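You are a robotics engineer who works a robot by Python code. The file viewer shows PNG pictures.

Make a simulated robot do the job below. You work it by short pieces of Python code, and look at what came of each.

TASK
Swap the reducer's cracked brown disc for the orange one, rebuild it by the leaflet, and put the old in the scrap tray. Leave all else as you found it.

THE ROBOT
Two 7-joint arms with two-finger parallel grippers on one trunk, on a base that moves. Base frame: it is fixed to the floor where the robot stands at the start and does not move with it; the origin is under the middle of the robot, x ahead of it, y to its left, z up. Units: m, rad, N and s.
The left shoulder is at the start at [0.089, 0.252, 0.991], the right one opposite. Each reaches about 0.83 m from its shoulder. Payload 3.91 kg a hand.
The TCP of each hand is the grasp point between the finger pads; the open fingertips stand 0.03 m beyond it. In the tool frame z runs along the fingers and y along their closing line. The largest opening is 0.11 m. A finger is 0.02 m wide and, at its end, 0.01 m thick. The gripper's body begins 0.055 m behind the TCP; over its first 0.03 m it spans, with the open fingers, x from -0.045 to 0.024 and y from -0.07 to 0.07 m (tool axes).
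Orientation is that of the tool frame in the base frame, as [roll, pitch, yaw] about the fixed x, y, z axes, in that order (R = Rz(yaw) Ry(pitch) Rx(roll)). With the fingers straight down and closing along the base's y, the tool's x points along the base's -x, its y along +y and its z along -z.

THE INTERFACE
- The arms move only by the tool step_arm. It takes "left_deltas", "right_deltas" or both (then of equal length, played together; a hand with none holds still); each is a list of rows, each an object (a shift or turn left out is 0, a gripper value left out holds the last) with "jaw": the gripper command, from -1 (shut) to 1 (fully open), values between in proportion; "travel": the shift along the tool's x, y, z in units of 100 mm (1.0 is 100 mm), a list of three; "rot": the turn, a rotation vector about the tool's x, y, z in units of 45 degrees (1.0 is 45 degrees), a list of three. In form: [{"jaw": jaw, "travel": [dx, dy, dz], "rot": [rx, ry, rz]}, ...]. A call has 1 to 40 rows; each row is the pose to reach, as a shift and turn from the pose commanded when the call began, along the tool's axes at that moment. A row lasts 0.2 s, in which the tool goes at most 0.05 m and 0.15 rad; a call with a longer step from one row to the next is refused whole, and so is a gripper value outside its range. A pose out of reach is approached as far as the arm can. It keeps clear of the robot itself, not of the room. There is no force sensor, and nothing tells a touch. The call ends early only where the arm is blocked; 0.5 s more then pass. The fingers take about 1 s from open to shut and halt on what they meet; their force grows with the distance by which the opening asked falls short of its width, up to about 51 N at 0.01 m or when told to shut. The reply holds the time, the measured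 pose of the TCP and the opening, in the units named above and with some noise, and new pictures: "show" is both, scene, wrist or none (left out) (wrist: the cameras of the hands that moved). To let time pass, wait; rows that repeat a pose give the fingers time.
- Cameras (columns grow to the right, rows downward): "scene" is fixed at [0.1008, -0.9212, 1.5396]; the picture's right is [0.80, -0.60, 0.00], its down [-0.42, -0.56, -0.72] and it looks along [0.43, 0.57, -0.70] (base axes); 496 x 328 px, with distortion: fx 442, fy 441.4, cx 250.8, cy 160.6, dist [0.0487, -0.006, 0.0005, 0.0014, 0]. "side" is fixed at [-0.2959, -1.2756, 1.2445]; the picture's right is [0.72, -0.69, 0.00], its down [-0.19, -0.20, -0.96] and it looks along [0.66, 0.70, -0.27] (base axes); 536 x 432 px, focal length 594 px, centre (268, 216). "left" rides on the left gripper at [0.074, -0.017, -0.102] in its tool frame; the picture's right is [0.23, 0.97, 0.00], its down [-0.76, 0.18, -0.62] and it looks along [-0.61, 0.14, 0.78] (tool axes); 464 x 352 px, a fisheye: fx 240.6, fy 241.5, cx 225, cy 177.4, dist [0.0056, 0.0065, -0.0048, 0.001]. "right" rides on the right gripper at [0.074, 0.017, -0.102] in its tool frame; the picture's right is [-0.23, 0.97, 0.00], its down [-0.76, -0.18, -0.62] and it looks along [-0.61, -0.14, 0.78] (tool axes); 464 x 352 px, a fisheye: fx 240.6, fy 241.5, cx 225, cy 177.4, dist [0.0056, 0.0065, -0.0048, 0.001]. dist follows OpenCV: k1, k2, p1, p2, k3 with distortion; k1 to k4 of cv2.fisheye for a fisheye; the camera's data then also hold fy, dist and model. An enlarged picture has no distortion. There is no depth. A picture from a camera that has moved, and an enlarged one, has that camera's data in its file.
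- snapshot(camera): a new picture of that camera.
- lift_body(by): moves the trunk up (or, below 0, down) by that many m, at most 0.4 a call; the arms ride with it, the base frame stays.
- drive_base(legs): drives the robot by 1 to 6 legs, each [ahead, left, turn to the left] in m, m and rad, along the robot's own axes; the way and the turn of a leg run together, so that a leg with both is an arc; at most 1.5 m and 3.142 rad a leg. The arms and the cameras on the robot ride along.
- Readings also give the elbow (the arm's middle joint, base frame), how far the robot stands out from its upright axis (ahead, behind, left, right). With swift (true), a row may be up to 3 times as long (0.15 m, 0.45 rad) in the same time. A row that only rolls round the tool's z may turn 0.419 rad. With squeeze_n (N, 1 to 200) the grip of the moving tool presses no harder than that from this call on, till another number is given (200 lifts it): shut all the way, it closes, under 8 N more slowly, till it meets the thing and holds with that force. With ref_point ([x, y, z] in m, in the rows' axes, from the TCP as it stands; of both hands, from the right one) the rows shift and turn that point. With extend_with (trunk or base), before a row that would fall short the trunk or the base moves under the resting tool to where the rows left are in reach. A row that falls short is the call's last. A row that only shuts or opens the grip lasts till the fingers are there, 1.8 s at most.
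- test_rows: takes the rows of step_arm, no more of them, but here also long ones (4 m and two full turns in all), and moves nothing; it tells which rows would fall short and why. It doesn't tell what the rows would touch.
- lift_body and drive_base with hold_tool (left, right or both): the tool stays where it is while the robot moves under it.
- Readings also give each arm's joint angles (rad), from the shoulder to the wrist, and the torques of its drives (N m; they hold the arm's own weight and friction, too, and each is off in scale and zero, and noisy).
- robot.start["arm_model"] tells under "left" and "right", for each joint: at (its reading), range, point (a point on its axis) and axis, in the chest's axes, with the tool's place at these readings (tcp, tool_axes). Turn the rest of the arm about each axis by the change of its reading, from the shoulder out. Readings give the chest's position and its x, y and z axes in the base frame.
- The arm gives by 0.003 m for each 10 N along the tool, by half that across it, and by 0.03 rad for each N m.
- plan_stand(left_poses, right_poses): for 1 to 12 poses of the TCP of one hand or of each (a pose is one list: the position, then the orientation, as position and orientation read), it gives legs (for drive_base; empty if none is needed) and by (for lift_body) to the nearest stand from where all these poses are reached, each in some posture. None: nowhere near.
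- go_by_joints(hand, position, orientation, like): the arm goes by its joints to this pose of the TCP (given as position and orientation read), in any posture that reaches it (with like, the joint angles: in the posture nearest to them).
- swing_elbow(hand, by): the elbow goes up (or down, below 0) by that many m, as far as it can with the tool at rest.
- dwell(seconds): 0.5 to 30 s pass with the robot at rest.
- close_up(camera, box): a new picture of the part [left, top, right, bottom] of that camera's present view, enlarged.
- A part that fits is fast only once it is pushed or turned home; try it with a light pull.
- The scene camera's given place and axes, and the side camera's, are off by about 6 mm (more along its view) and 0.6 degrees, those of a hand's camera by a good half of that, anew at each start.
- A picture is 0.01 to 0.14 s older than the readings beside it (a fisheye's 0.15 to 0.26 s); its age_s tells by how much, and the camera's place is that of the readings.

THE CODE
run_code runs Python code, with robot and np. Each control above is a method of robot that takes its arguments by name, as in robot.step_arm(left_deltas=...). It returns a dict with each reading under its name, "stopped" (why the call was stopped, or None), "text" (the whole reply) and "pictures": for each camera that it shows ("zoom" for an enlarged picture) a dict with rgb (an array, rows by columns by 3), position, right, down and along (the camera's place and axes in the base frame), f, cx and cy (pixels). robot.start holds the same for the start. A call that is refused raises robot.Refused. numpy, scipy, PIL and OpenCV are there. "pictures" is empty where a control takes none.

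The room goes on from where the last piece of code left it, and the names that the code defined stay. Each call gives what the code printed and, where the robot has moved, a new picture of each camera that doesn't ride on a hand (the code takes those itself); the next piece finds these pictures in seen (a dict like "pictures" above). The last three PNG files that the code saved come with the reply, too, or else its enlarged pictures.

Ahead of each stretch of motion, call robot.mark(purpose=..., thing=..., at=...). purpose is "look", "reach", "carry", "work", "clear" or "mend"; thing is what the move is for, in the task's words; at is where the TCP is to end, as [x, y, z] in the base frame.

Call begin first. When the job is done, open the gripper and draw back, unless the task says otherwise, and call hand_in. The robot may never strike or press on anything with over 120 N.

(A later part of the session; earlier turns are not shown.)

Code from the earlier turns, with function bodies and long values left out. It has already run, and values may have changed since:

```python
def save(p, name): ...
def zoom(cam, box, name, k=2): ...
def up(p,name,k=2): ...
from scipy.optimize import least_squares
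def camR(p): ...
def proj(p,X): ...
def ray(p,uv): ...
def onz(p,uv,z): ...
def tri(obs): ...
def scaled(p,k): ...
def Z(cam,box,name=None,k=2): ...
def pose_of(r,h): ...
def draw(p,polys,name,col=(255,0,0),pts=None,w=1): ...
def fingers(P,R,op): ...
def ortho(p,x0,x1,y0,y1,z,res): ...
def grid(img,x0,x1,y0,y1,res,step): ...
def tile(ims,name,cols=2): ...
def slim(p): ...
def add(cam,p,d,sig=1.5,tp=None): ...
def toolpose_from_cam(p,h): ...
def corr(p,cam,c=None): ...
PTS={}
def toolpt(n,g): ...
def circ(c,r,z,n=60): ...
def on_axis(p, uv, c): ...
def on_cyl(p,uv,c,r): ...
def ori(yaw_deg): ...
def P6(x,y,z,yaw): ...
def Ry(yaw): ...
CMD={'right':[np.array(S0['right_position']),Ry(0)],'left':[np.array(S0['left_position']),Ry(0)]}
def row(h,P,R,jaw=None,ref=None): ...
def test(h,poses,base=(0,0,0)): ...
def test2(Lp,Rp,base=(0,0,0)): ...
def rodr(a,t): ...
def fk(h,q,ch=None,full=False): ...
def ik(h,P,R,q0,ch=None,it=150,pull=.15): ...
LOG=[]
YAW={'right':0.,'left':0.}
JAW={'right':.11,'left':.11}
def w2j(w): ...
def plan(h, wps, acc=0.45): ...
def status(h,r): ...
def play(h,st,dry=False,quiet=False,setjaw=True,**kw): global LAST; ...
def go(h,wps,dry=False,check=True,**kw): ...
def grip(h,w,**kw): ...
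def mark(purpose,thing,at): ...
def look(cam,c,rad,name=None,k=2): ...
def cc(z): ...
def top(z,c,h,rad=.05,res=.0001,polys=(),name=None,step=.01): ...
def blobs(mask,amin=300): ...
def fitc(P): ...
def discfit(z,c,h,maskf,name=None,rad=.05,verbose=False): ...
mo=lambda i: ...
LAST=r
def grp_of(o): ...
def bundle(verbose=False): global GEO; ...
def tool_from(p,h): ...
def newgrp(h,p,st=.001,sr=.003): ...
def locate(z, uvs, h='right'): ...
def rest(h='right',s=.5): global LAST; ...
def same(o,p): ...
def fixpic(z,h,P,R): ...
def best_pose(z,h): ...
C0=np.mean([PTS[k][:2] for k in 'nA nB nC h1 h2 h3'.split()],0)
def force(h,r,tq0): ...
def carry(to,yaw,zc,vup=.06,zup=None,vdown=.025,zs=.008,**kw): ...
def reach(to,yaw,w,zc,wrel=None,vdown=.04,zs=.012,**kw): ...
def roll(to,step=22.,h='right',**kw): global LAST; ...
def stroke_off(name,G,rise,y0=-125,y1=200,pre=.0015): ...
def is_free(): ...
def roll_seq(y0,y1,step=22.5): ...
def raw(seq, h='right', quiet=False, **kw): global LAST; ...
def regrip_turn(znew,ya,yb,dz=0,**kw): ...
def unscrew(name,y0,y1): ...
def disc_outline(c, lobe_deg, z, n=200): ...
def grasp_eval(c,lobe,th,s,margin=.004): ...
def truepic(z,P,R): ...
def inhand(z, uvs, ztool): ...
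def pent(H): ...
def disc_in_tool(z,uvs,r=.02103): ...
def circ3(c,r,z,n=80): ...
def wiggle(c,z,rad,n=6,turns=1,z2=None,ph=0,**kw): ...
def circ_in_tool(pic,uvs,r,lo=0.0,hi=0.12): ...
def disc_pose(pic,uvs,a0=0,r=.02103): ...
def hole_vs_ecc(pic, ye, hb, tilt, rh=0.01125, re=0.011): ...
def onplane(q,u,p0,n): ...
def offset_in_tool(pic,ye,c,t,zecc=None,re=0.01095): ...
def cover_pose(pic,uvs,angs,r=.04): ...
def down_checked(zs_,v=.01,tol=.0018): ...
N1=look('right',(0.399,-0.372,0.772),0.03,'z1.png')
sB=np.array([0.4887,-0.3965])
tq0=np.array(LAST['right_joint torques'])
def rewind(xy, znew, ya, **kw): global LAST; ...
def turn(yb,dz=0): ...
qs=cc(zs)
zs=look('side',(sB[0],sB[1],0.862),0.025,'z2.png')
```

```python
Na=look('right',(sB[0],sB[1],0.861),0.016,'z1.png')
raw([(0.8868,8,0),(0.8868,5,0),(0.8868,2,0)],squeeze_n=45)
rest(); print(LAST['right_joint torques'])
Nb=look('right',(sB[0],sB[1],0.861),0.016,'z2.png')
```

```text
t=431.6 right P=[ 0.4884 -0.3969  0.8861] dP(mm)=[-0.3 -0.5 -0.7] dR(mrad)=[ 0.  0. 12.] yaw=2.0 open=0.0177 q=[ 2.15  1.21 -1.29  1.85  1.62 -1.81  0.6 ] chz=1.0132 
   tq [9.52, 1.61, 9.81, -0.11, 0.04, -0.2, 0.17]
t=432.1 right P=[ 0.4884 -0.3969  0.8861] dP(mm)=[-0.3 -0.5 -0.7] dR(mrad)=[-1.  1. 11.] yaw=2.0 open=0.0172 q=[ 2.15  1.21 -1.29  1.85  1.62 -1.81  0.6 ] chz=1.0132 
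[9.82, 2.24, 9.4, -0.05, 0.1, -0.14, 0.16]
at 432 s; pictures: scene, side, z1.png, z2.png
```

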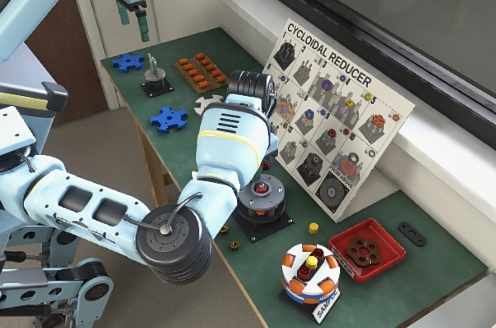

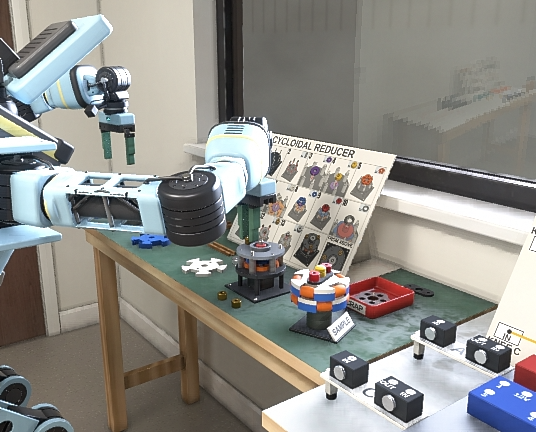

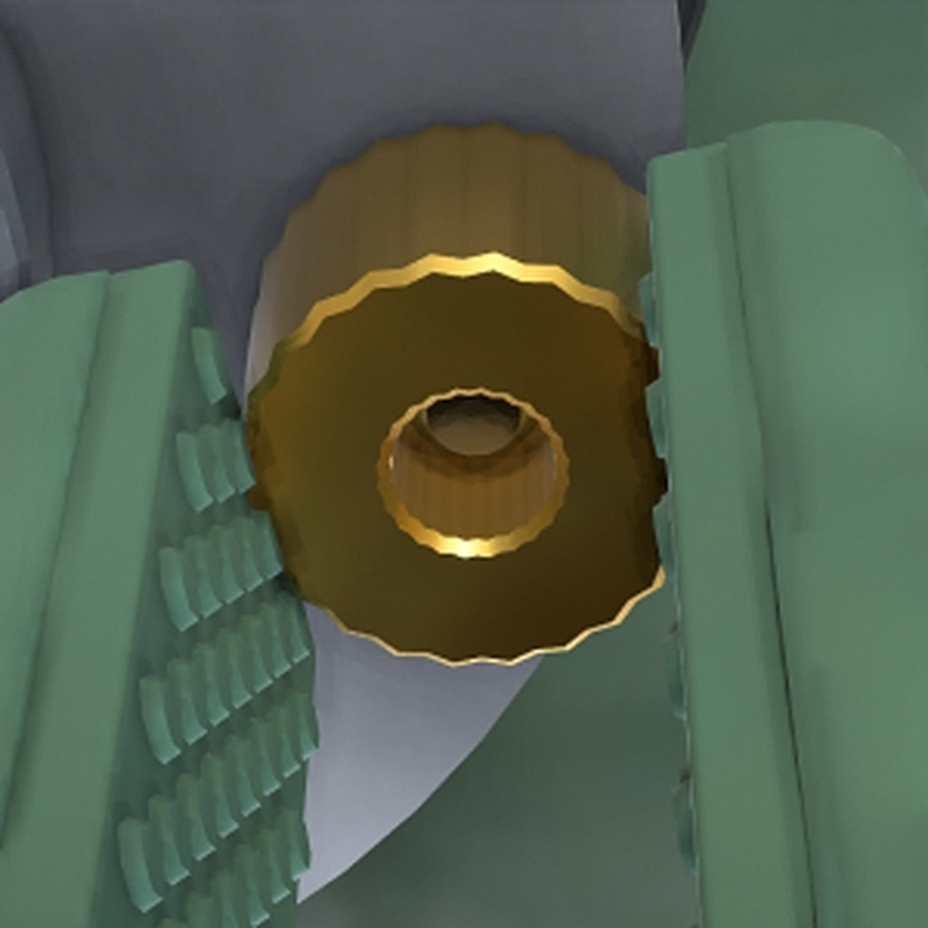

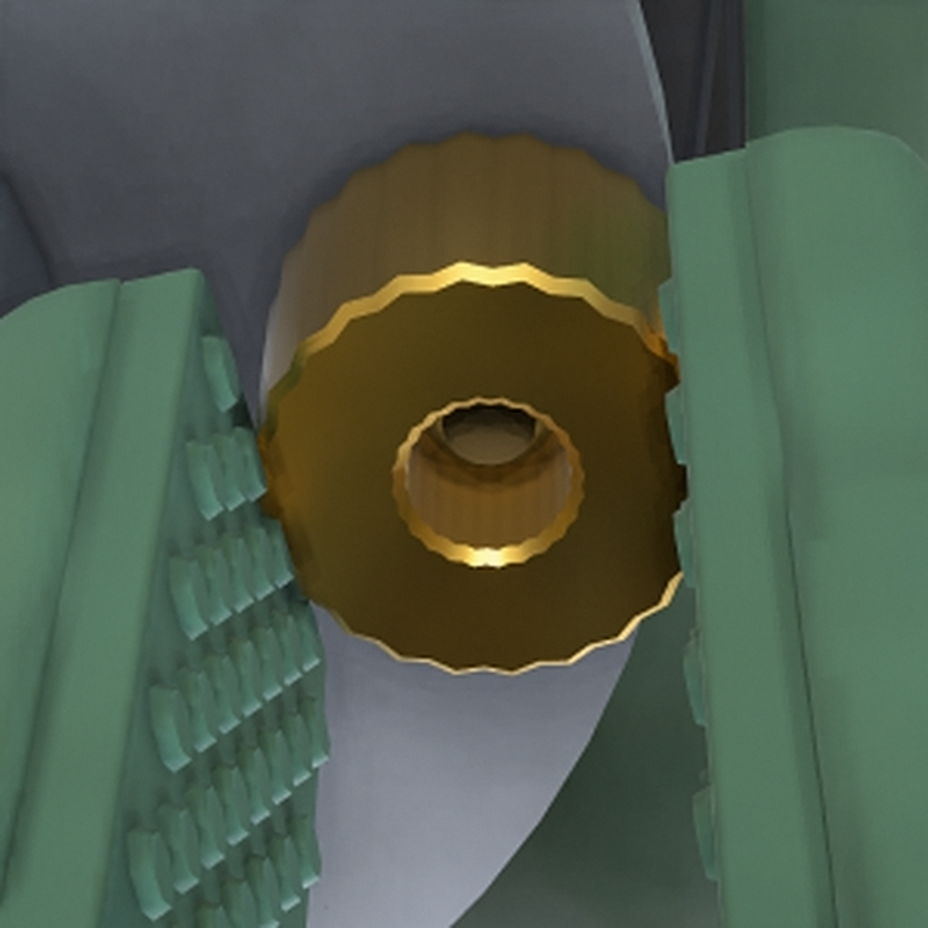

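```python
def to_nut(p):
    c=CMD['right'][0]
    mark('clear','nut',(c[0],c[1],0.905))
    play('right',[np.r_[c,YAW['right'],0.029]],quiet=True)
    mark('reach','nut',p)
    go('right',[dict(z=0.894,v=.06,r=.002),dict(z=0.910,v=.15,r=.007),dict(p=(p[0],p[1],0.905),yaw=180,w=0.031,r=.015),dict(z=0.812,v=.14,r=.002),dict(z=p[2],v=.04)])
    rest()
    return look('right',(p[0],p[1],0.772),0.03,'z1.png')
N3=to_nut((0.3945,-0.4204,0.7988))
zs=look('side',(0.4837,-0.4362,0.84),0.06,'z2.png')
```

```text
t=438.9 right P=[ 0.3952 -0.4207  0.7994] dP(mm)=[ 0.7 -0.3  0.6] dR(mrad)=[-1.  3. -4.] yaw=180.0 open=0.0305 q=[ 1.86  1.52 -1.27  2.17  1.54 -1.56 -2.48] chz=1.0132 
t=439.4 right P=[ 0.3951 -0.4206  0.7998] dP(mm)=[ 0.6 -0.2  1. ] dR(mrad)=[-1.  1. -4.] yaw=180.0 open=0.0305 q=[ 1.86  1.52 -1.27  2.17  1.54 -1.56 -2.48] chz=1.0133
at 439 s; pictures: scene, side, z1.png, z2.png
```

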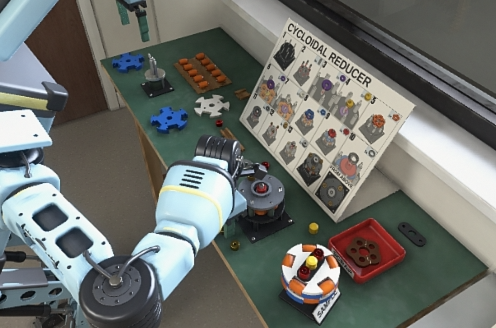

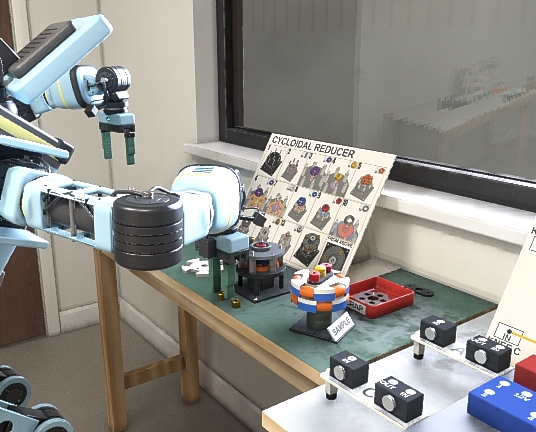

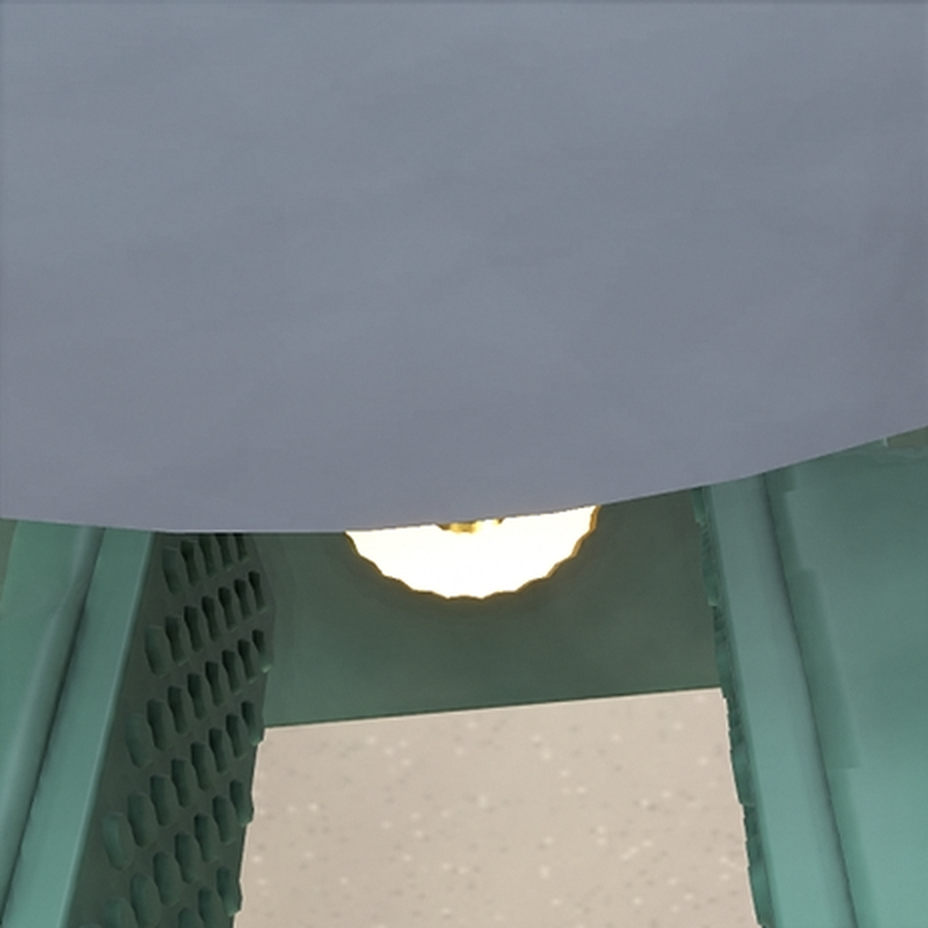

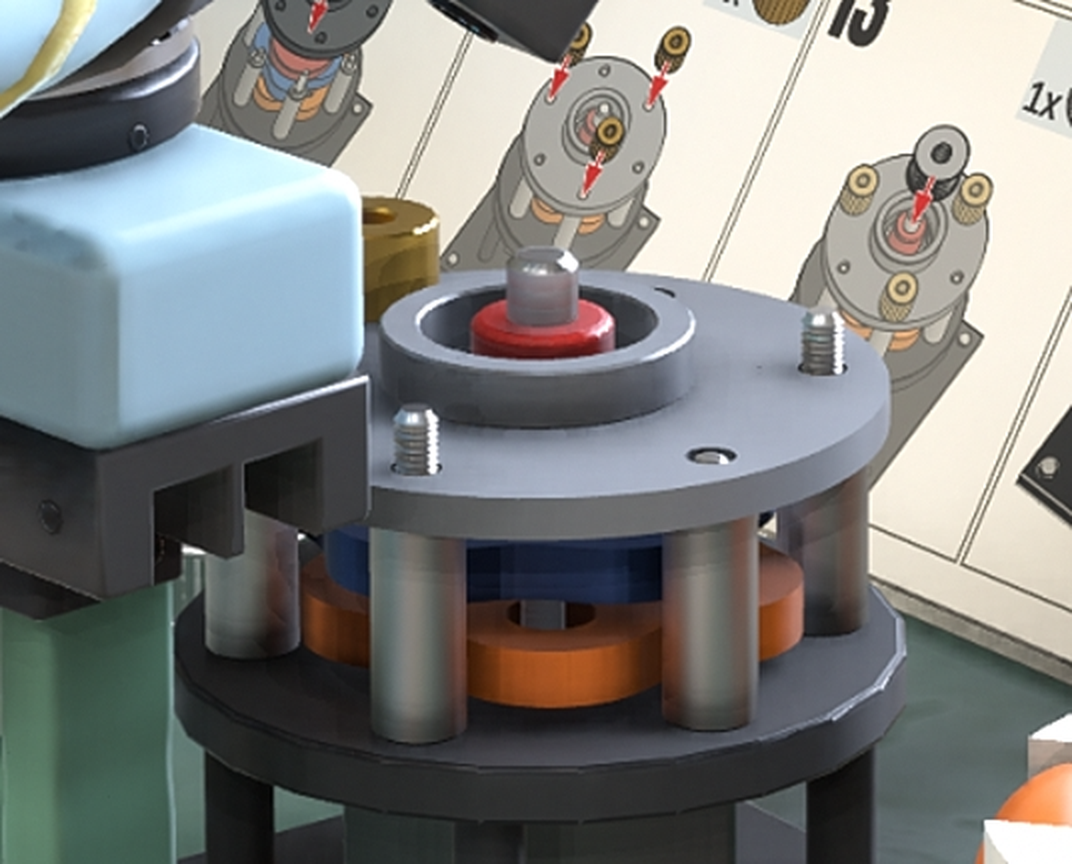

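```python
def fit_fixed_r(Pts,r):
    s=least_squares(lambda c:np.linalg.norm(Pts-c,axis=1)-r,np.zeros(2),x_scale=1e-3); return s.x
rimA=[(346,533),(358,556),(382,577),(415,593),(447,599),(485,599),(520,592),(552,577),(578,556),(594,530),(599,507)]
for zt in (0.025,0.0255,0.026): print(zt,fit_fixed_r(inhand(N3,rimA,zt),0.00955),fitc(inhand(N3,rimA,zt)))
print('B ref',fit_fixed_r(inhand(N1,[(606,472),(590,530),(535,576),(465,592),(395,576),(342,528)],0.025),0.00945))
```

```text
0.025 [0.0004 0.0004] (array([-0.0001,  0.0004]), np.float64(0.009152848995095707))
0.0255 [0.     0.0003] (array([-0.0004,  0.0003]), np.float64(0.00918987926429601))
0.026 [-0.0003  0.0003] (array([-0.0007,  0.0002]), np.float64(0.00922690953349631))
B ref [0.001  0.0008]
at 439 s; pictures: none, as the robot has not moved
```

```python
grip('right',0.0,squeeze_n=35)
assert 0.015<LAST['right_opening']<0.020
sA=np.array([0.4469,-0.4517])
mark('carry','nut',(sA[0],sA[1],0.8905))
go('right',[dict(z=0.809,v=.04,r=.002),dict(z=0.910,v=.14,r=.008),dict(p=(sA[0],sA[1],0.910),yaw=191,r=.006,v=.12),dict(z=0.8968,v=.04)])
rest(); tq0=np.array(LAST['right_joint torques'])
N4=look('right',(0.47,-0.44,0.86),0.06,'z1.png')
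zs=look('side',(sA[0],sA[1],0.862),0.025,'z2.png')
```

```text
t=440.2 right P=[ 0.3951 -0.4207  0.7998] dP(mm)=[ 0.6 -0.3  1. ] dR(mrad)=[-1.  1. -4.] yaw=180.0 open=0.0174 q=[ 1.86  1.52 -1.27  2.17  1.54 -1.56 -2.48] chz=1.0133 
t=442.6 right P=[ 0.4464 -0.4507  0.8969] dP(mm)=[-0.5  1.   0.1] dR(mrad)=[ 1. -2. -1.] yaw=191.0 open=0.0167 q=[ 2.09  1.39 -1.18  1.91  1.65 -1.84 -2.81] chz=1.0133 
t=443.1 right P=[ 0.4463 -0.4507  0.8969] dP(mm)=[-0.6  1.   0.1] dR(mrad)=[ 1. -2. -2.] yaw=191.0 open=0.0167 q=[ 2.09  1.39 -1.18  1.91  1.65 -1.84 -2.81] chz=1.0133
at 443 s; pictures: scene, side, z1.png, z2.png
```

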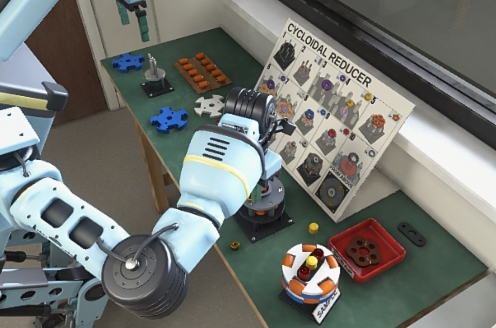

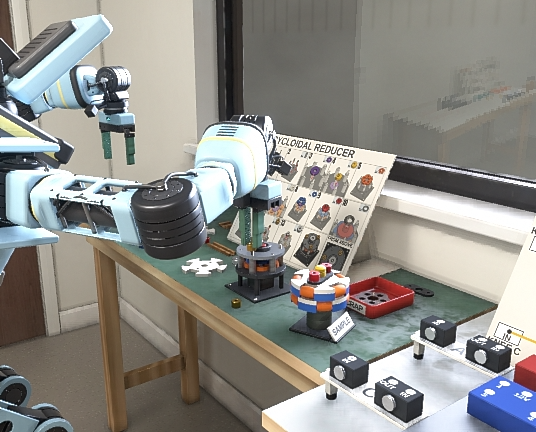

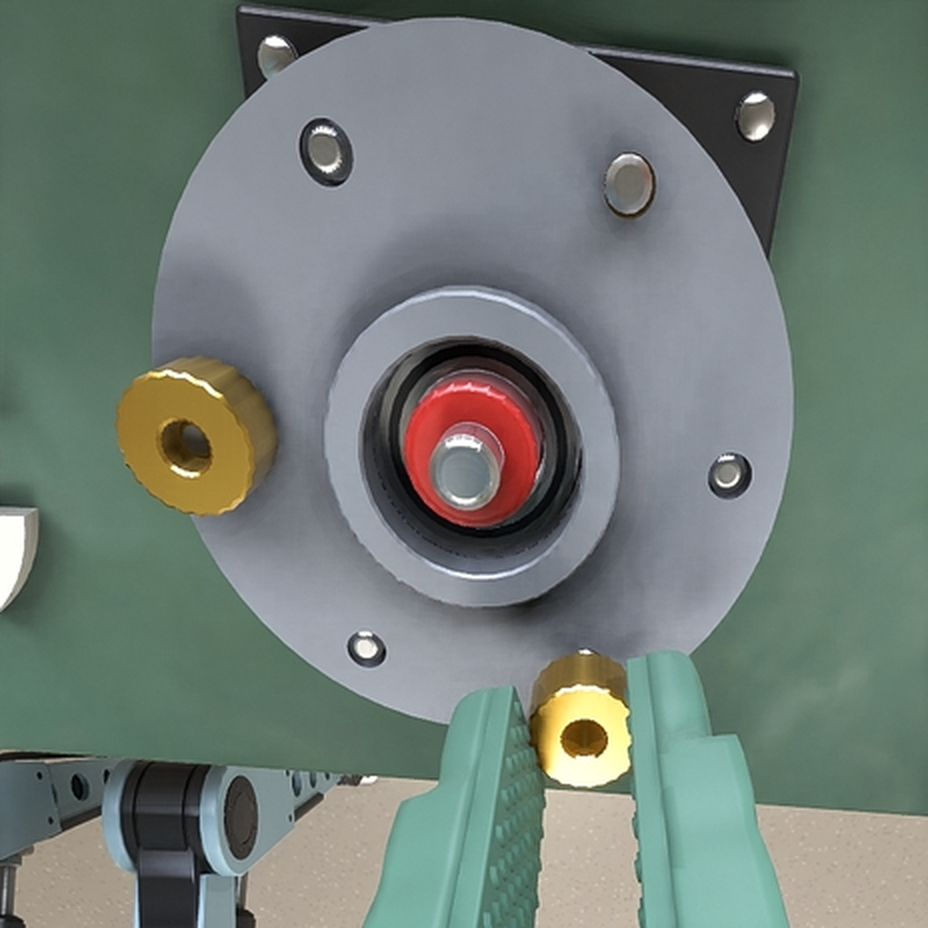

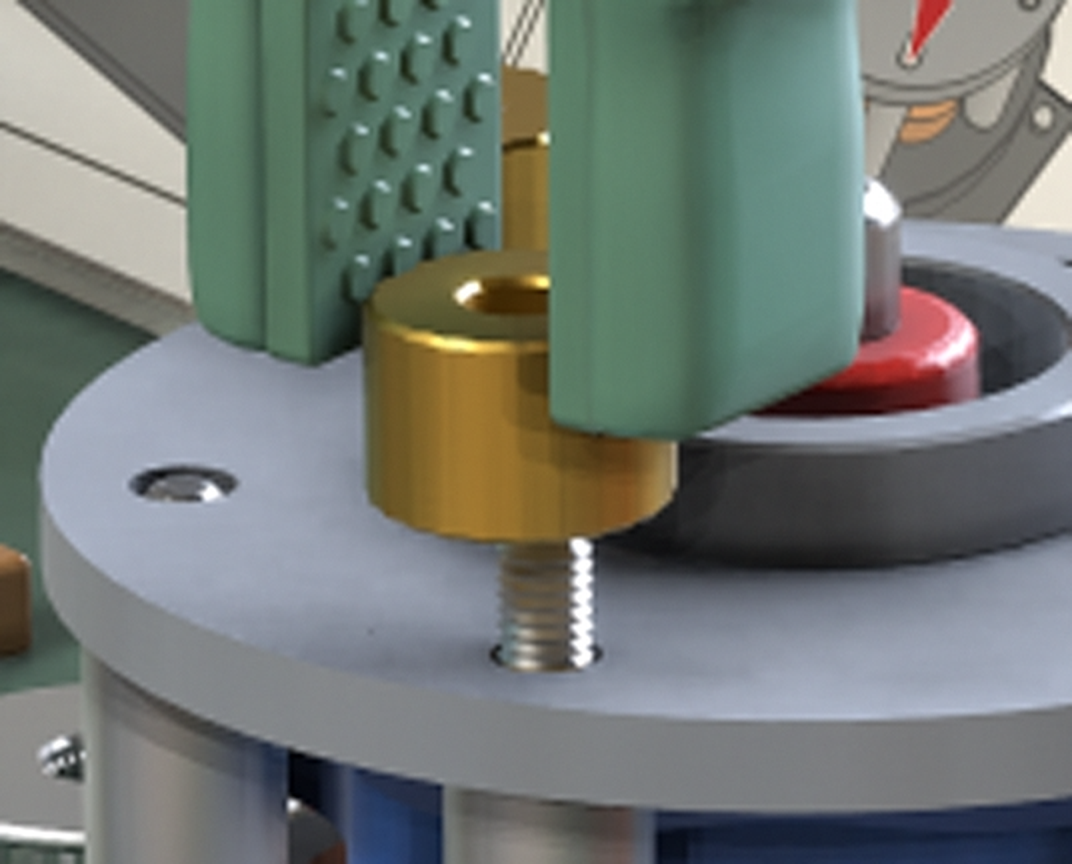

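```python
P,R=locate(N4,dict(p2=(324,153),pC=(629,184),p3=(728,473),p1=(365,646),nB=(185,444)))
cn=np.r_[inhand(N4,[(584,738)],0.0256)[0],0.0256]; d=(P+R@(cn+[0,0,0.013]))[:2]-PTS['pA'][:2]; print(cn,d*1000, d@[0.72,-0.69]*1000)
```

```text
locate: P [ 0.4451 -0.4518  0.8978] rot [ 1.7 -2.5 -0.6] rms px 1.38 cmd [ 0.4469 -0.4517  0.8968]
[0.0002 0.0001 0.0256] [-1.406   0.0118] -1.0204686170069481
at 443 s; pictures: none, as the robot has not moved
```

```python
go('right',[dict(p=(0.4483,-0.4521,0.8958),v=.006,r=.0004),dict(z=0.8925,v=.008)])
print(force('right',LAST,tq0)[0])
if LAST['right_position'][2]-CMD['right'][0][2]<0.0016:
    go('right',[dict(p=(0.4479,-0.4519,0.8890),v=.01)])
rest(); print(force('right',LAST,tq0))
zs=look('side',(sA[0],sA[1],0.862),0.025,'z2.png')
```

```text
t=444.1 right P=[ 0.4481 -0.4519  0.8925] dP(mm)=[-0.2  0.2  0. ] dR(mrad)=[ 1. -2. -2.] yaw=191.0 open=0.0167 q=[ 2.07  1.39 -1.19  1.9   1.64 -1.83 -2.81] chz=1.0133 
[-0.4 -1.6 -0.2]
t=444.7 right P=[ 0.4483 -0.4525  0.8922] dP(mm)=[ 0.4 -0.6  3.2] dR(mrad)=[ 1. -2. -2.] yaw=191.0 open=0.0167 q=[ 2.07  1.39 -1.19  1.91  1.64 -1.82 -2.81] chz=1.0134 
t=445.2 right P=[ 0.4483 -0.4525  0.8922] dP(mm)=[ 0.4 -0.6  3.2] dR(mrad)=[ 1. -2. -2.] yaw=191.0 open=0.0167 q=[ 2.07  1.39 -1.19  1.91  1.64 -1.82 -2.81] chz=1.0133 
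(array([-0.5, -0.2, -4. ]), array([-1.19,  0.17, -1.69,  0.24, -0.09,  0.1 , -0.01]))
at 445 s; pictures: scene, side, z2.png
```

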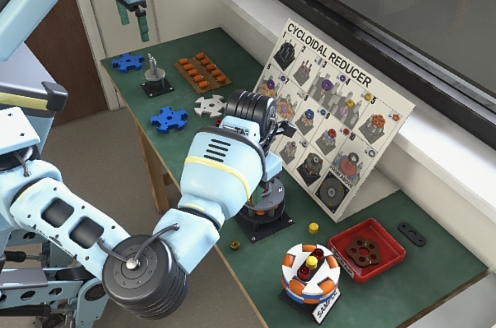

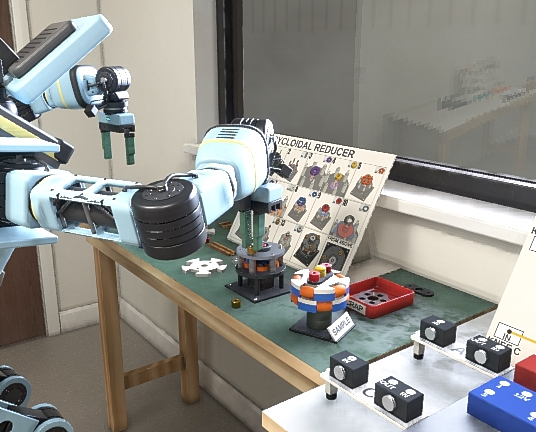

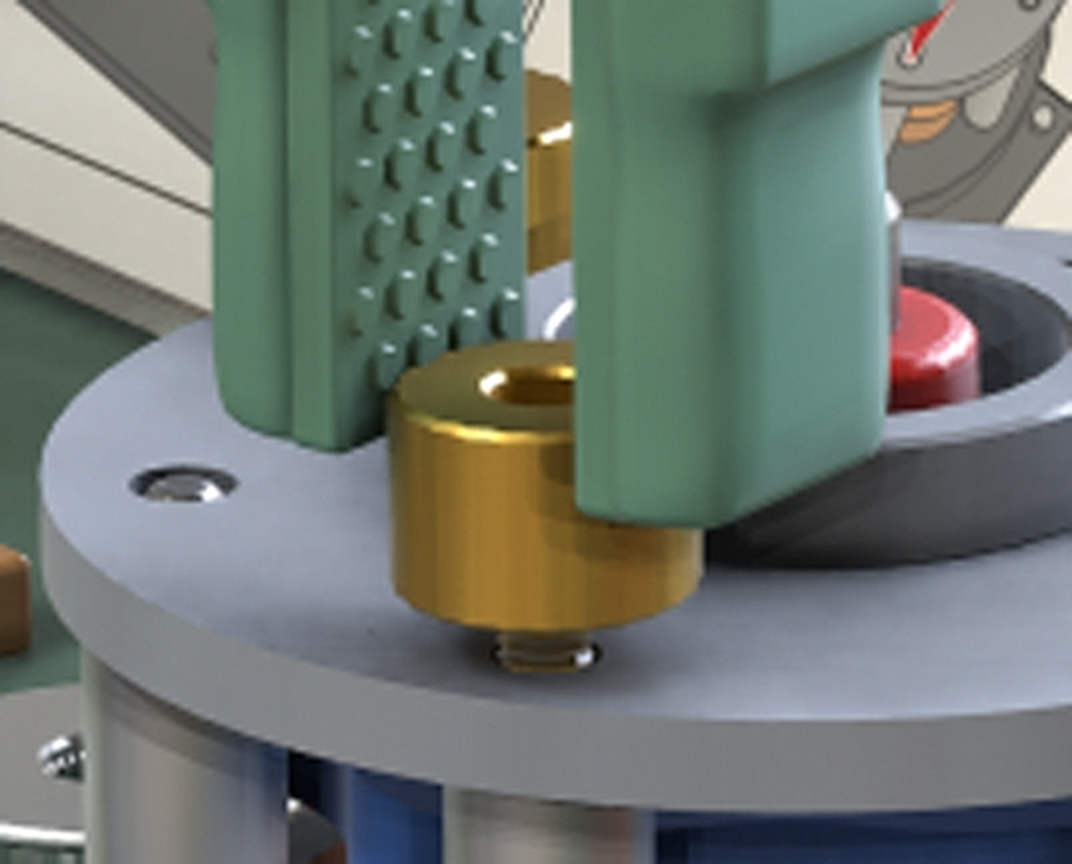

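```python
mark('work','nut',(sA[0],sA[1],0.8863))
turn(-130); print(force('right',LAST,tq0))
zs=look('side',(sA[0],sA[1],0.862),0.025,'z2.png')
```

```text
t=448.8 right P=[ 0.4473 -0.4515  0.8893] dP(mm)=[-0.6  0.4  0.3] dR(mrad)=[ 1.  3. -4.] yaw=-130.0 open=0.0167 q=[ 2.13  1.39 -1.25  1.9   1.65 -1.81  2.79] chz=1.013 
   tq [7.05, 2.43, 9.18, -0.14, -0.53, 0.21, -0.09]
(array([ 3.7,  0.2, -3. ]), array([-0.9 , -0.96, -0.28, -0.2 , -0.64,  0.36, -0.03]))
at 449 s; pictures: scene, side, z2.png
```

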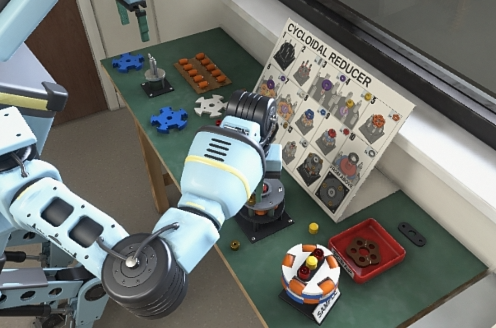

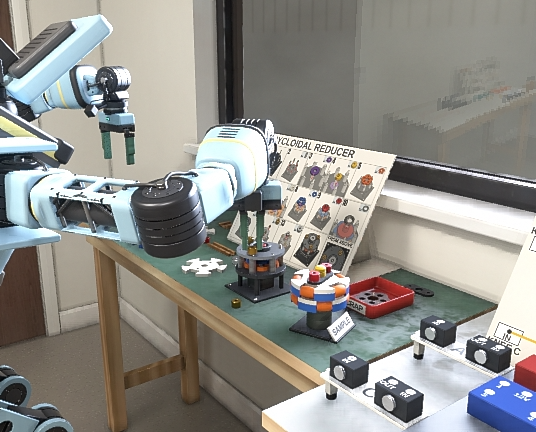

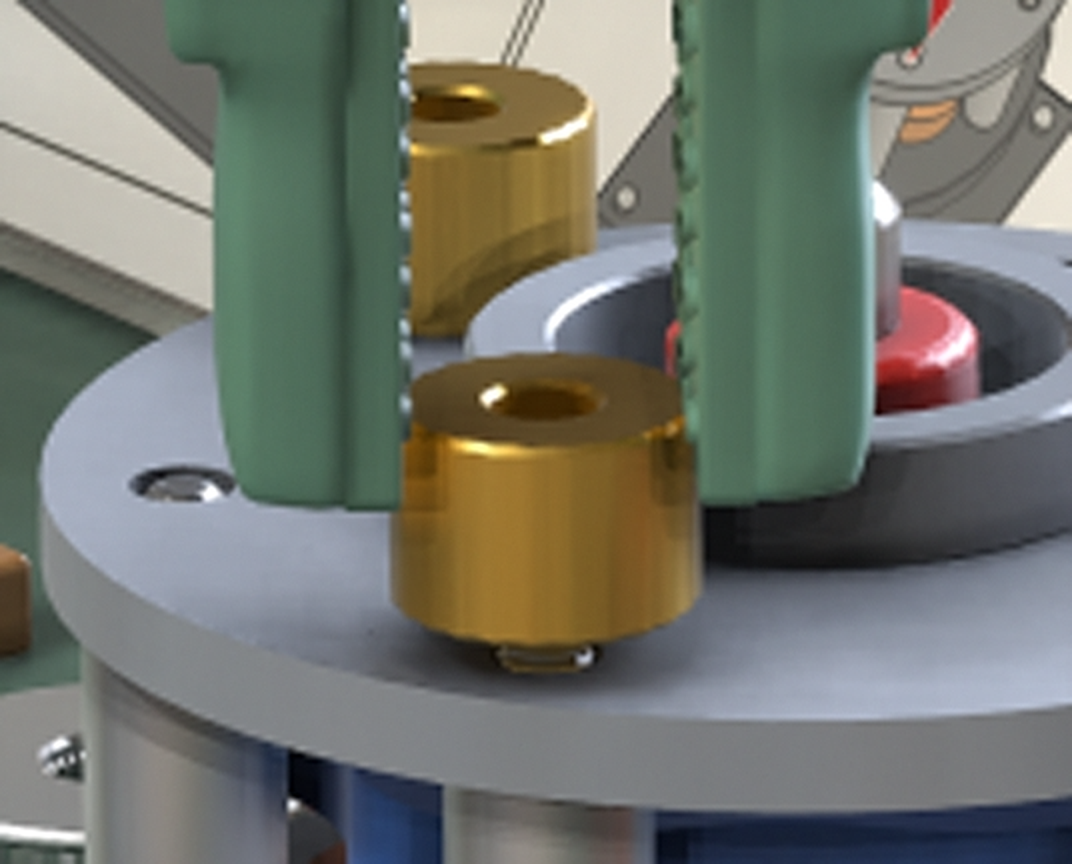

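```python
def run_down(xy,ya,yb):
    for k,zn in enumerate((0.8885,0.8878,0.8872)):
        rewind(xy,zn,ya)
        t7=turn(yb,dz=-0.0006)
        if abs(t7+0.06)>0.15: print('early torque'); return
    rewind(xy,0.8866,ya,squeeze_n=45)
    y=ya-180; t7=turn(y)
    while t7+0.06<0.13 and y-30>yb:
        y-=30; t7=turn(y)
run_down((0.4471,-0.4518),191,-130)
zs=look('side',(sA[0],sA[1],0.862),0.025,'z2.png')
qs=cc(zs); print(proj(qs,[PTS['nA'],PTS['nA']+[0,0,0.001]]))
```

```text
t=457.5 right P=[ 0.4464 -0.451   0.8878] dP(mm)=[-0.7  0.8 -0.1] dR(mrad)=[ 2.  1. -5.] yaw=-130.0 open=0.0169 q=[ 2.17  1.4  -1.29  1.91  1.65 -1.8   2.8 ] chz=1.0104 
   tq [7.41, 3.59, 9.68, -0.1, -0.07, -0.49, -0.05]
t=466.4 right P=[ 0.4469 -0.4518  0.8878] dP(mm)=[-0.2  0.   0.6] dR(mrad)=[ 5. -1. -4.] yaw=-130.0 open=0.0169 q=[ 2.12  1.4  -1.25  1.91  1.64 -1.81  2.79] chz=1.0116 
   tq [7.36, 2.55, 9.61, 0.23, 0.13, -0.13, -0.06]
t=475.1 right P=[ 0.4483 -0.452   0.8872] dP(mm)=[ 1.2 -0.2  0.6] dR(mrad)=[ 5.  1. -1.] yaw=-130.0 open=0.0167 q=[ 2.08  1.4  -1.22  1.91  1.64 -1.8   2.79] chz=1.0142 
   tq [7.61, 3.46, 9.83, 0.37, 0.02, -0.09, -0.09]
t=482.2 right P=[ 0.4484 -0.4518  0.8871] dP(mm)=[1.3 0.  0.5] dR(mrad)=[-4. -1.  8.] yaw=11.0 open=0.0166 q=[ 2.09  1.4  -1.23  1.92  1.64 -1.81  0.33] chz=1.0122 
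   tq [7.49, 3.19, 9.66, 0.15, 0.04, -0.06, 0.09]
[[541.984  443.9492]
 [541.8259 428.5447]]
at 482 s; pictures: scene, side, z2.png
```

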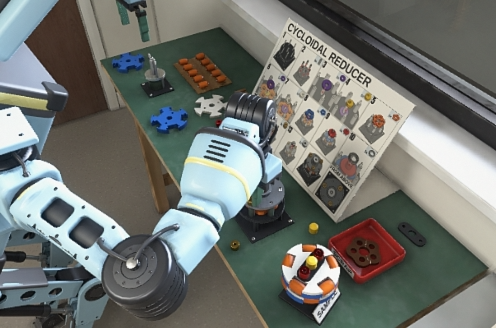

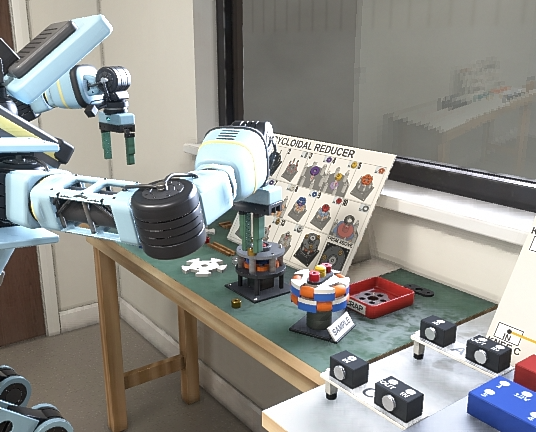

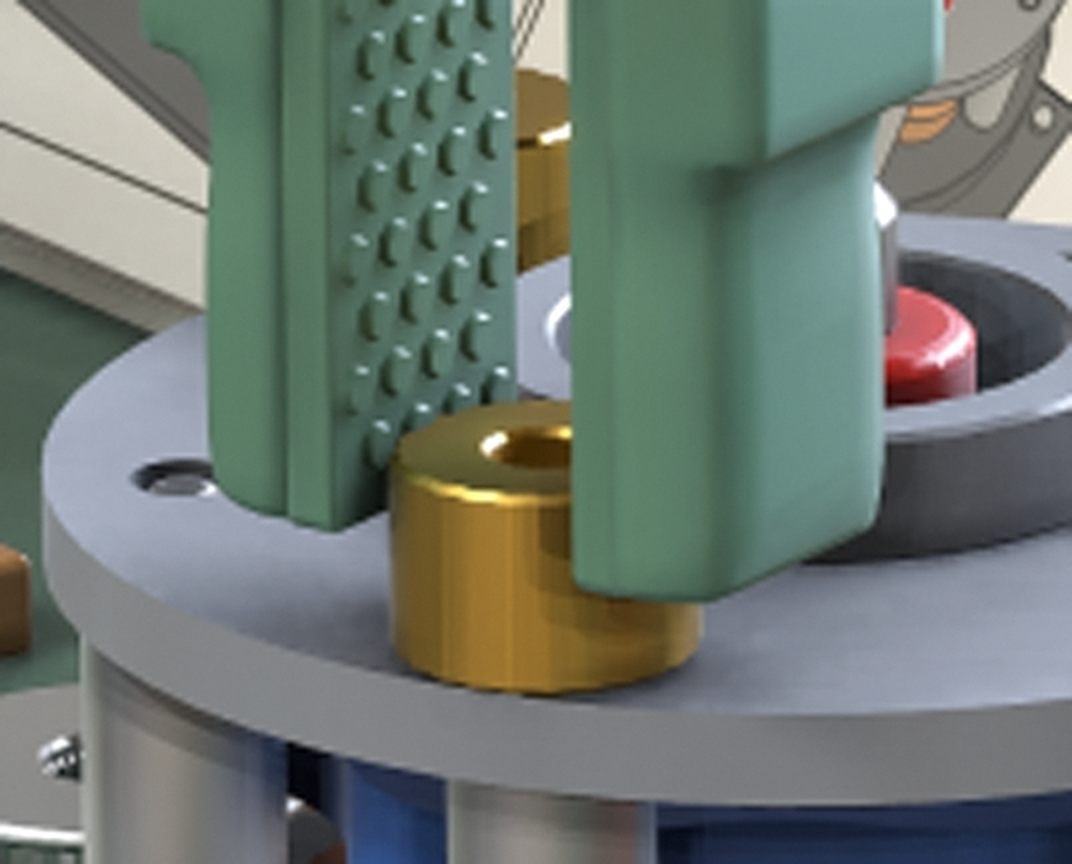

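```python
rest(); print(LAST['right_joint torques'])
zs=look('side',(0.4837,-0.4362,0.845),0.05,'z2.png'); qs=cc(zs)
draw(qs,[circ3(C0,0.05,0.8478),circ3(C0,0.05,0.842),circ3(PTS['h1'],0.0035,0.8478),circ3(PTS['h3'],0.0035,0.8478)],'z2.png')
Na=look('right',(0.465,-0.445,0.855),0.05,'z1.png')
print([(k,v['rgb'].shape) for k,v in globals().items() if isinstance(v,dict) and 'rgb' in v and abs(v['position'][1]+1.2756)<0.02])
```

```text
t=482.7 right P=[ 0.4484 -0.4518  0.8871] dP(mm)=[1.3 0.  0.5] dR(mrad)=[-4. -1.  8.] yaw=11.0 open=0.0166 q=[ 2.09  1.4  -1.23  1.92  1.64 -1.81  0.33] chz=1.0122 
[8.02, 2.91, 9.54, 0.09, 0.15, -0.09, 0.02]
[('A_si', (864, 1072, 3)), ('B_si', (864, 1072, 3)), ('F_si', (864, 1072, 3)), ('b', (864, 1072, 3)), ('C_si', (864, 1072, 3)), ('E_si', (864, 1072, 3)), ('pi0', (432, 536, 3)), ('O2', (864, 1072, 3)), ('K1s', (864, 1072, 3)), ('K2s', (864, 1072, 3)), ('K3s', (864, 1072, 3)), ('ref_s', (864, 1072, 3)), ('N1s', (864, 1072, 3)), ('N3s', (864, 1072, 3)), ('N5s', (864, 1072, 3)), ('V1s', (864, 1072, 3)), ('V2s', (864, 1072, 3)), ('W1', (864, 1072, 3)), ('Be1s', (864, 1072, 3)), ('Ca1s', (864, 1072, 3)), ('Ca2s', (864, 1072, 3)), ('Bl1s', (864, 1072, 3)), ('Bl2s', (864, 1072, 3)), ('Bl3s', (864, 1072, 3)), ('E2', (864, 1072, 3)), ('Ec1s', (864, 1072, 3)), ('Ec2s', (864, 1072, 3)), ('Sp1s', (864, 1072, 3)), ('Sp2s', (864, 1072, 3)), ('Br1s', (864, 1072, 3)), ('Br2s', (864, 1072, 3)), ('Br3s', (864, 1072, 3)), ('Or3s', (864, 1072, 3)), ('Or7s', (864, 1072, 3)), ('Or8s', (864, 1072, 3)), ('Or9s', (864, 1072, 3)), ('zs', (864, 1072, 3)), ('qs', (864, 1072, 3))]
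at 483 s; pictures: scene, side, z2.png, z1.png
```

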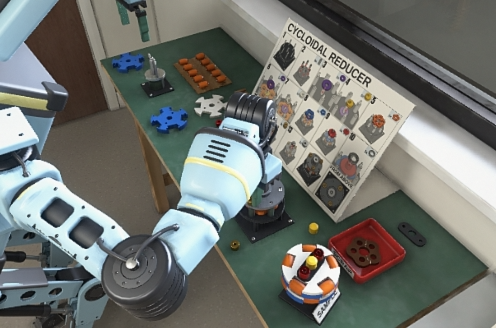

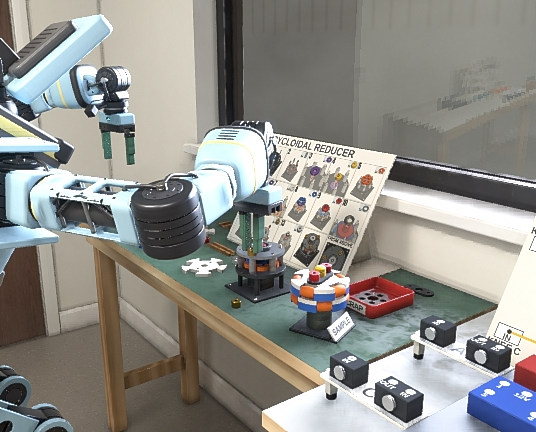

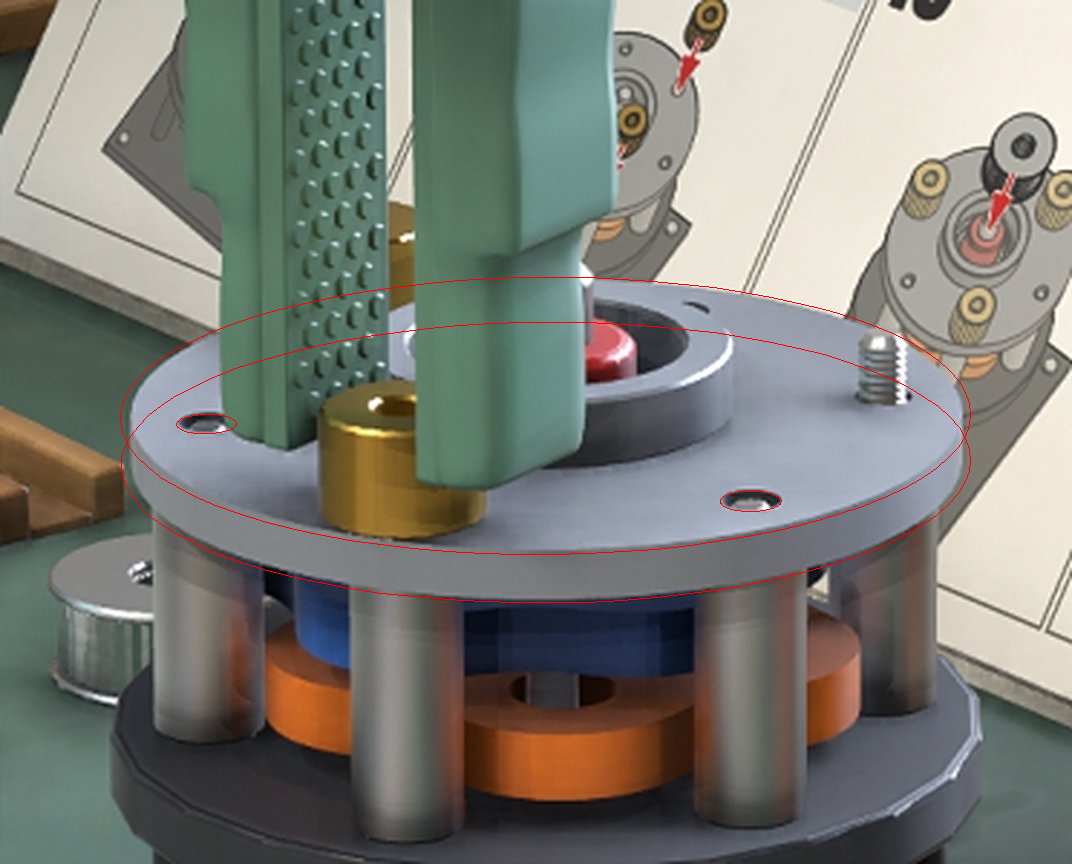

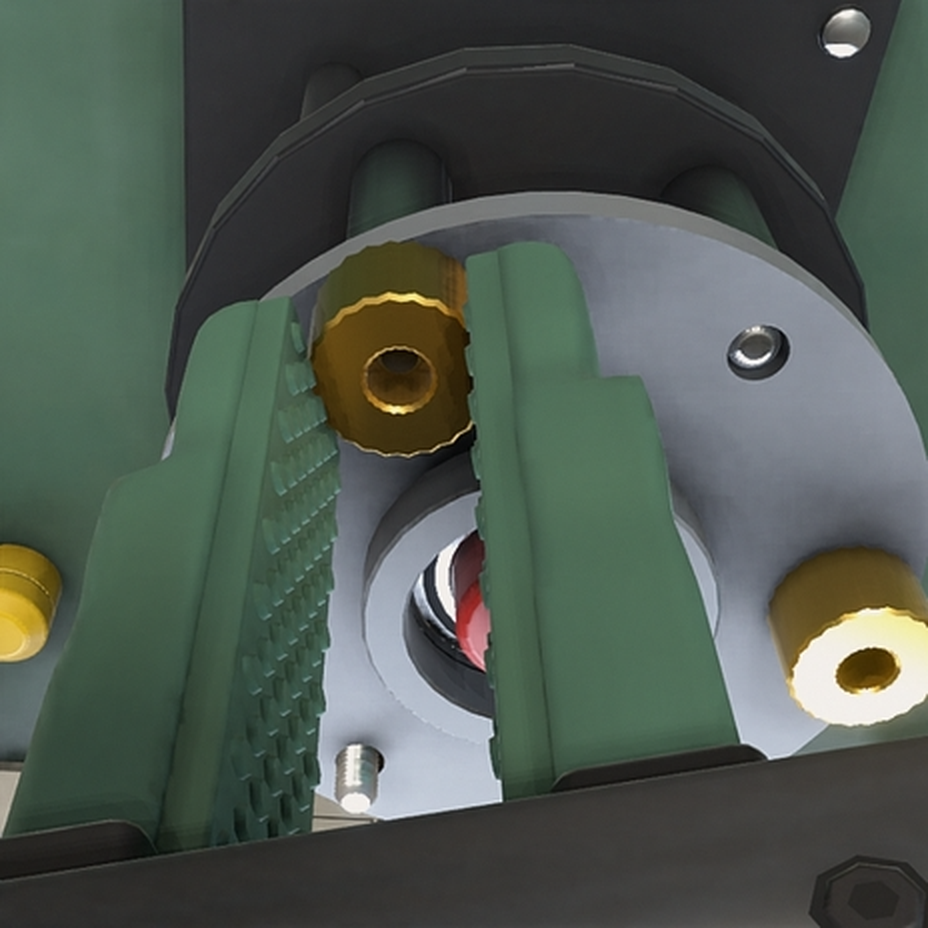

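```python
Na=look('right',(sA[0],sA[1],0.861),0.016,'z1.png')
turn(-11.5); rest(); print(LAST['right_joint torques'])
Nb=look('right',(sA[0],sA[1],0.861),0.016,'z2.png')
zs=look('side',(sA[0],sA[1],0.862),0.025,'z3.png')
```

```text
t=483.4 right P=[ 0.4485 -0.4518  0.8871] dP(mm)=[1.4 0.  0.5] dR(mrad)=[-3.  3.  7.] yaw=-11.5 open=0.0177 q=[ 2.08  1.39 -1.21  1.92  1.63 -1.81  0.72] chz=1.0122 
   tq [7.66, 3.11, 9.84, -0.08, 0.17, -0.1, 0.12]
t=483.9 right P=[ 0.4485 -0.4518  0.8871] dP(mm)=[1.4 0.  0.5] dR(mrad)=[-3.  3.  7.] yaw=-11.5 open=0.0177 q=[ 2.08  1.39 -1.21  1.92  1.63 -1.81  0.72] chz=1.0122 
[8.08, 3.32, 9.4, 0.02, 0.17, -0.13, 0.12]
at 484 s; pictures: scene, side, z1.png, z2.png, z3.png
```

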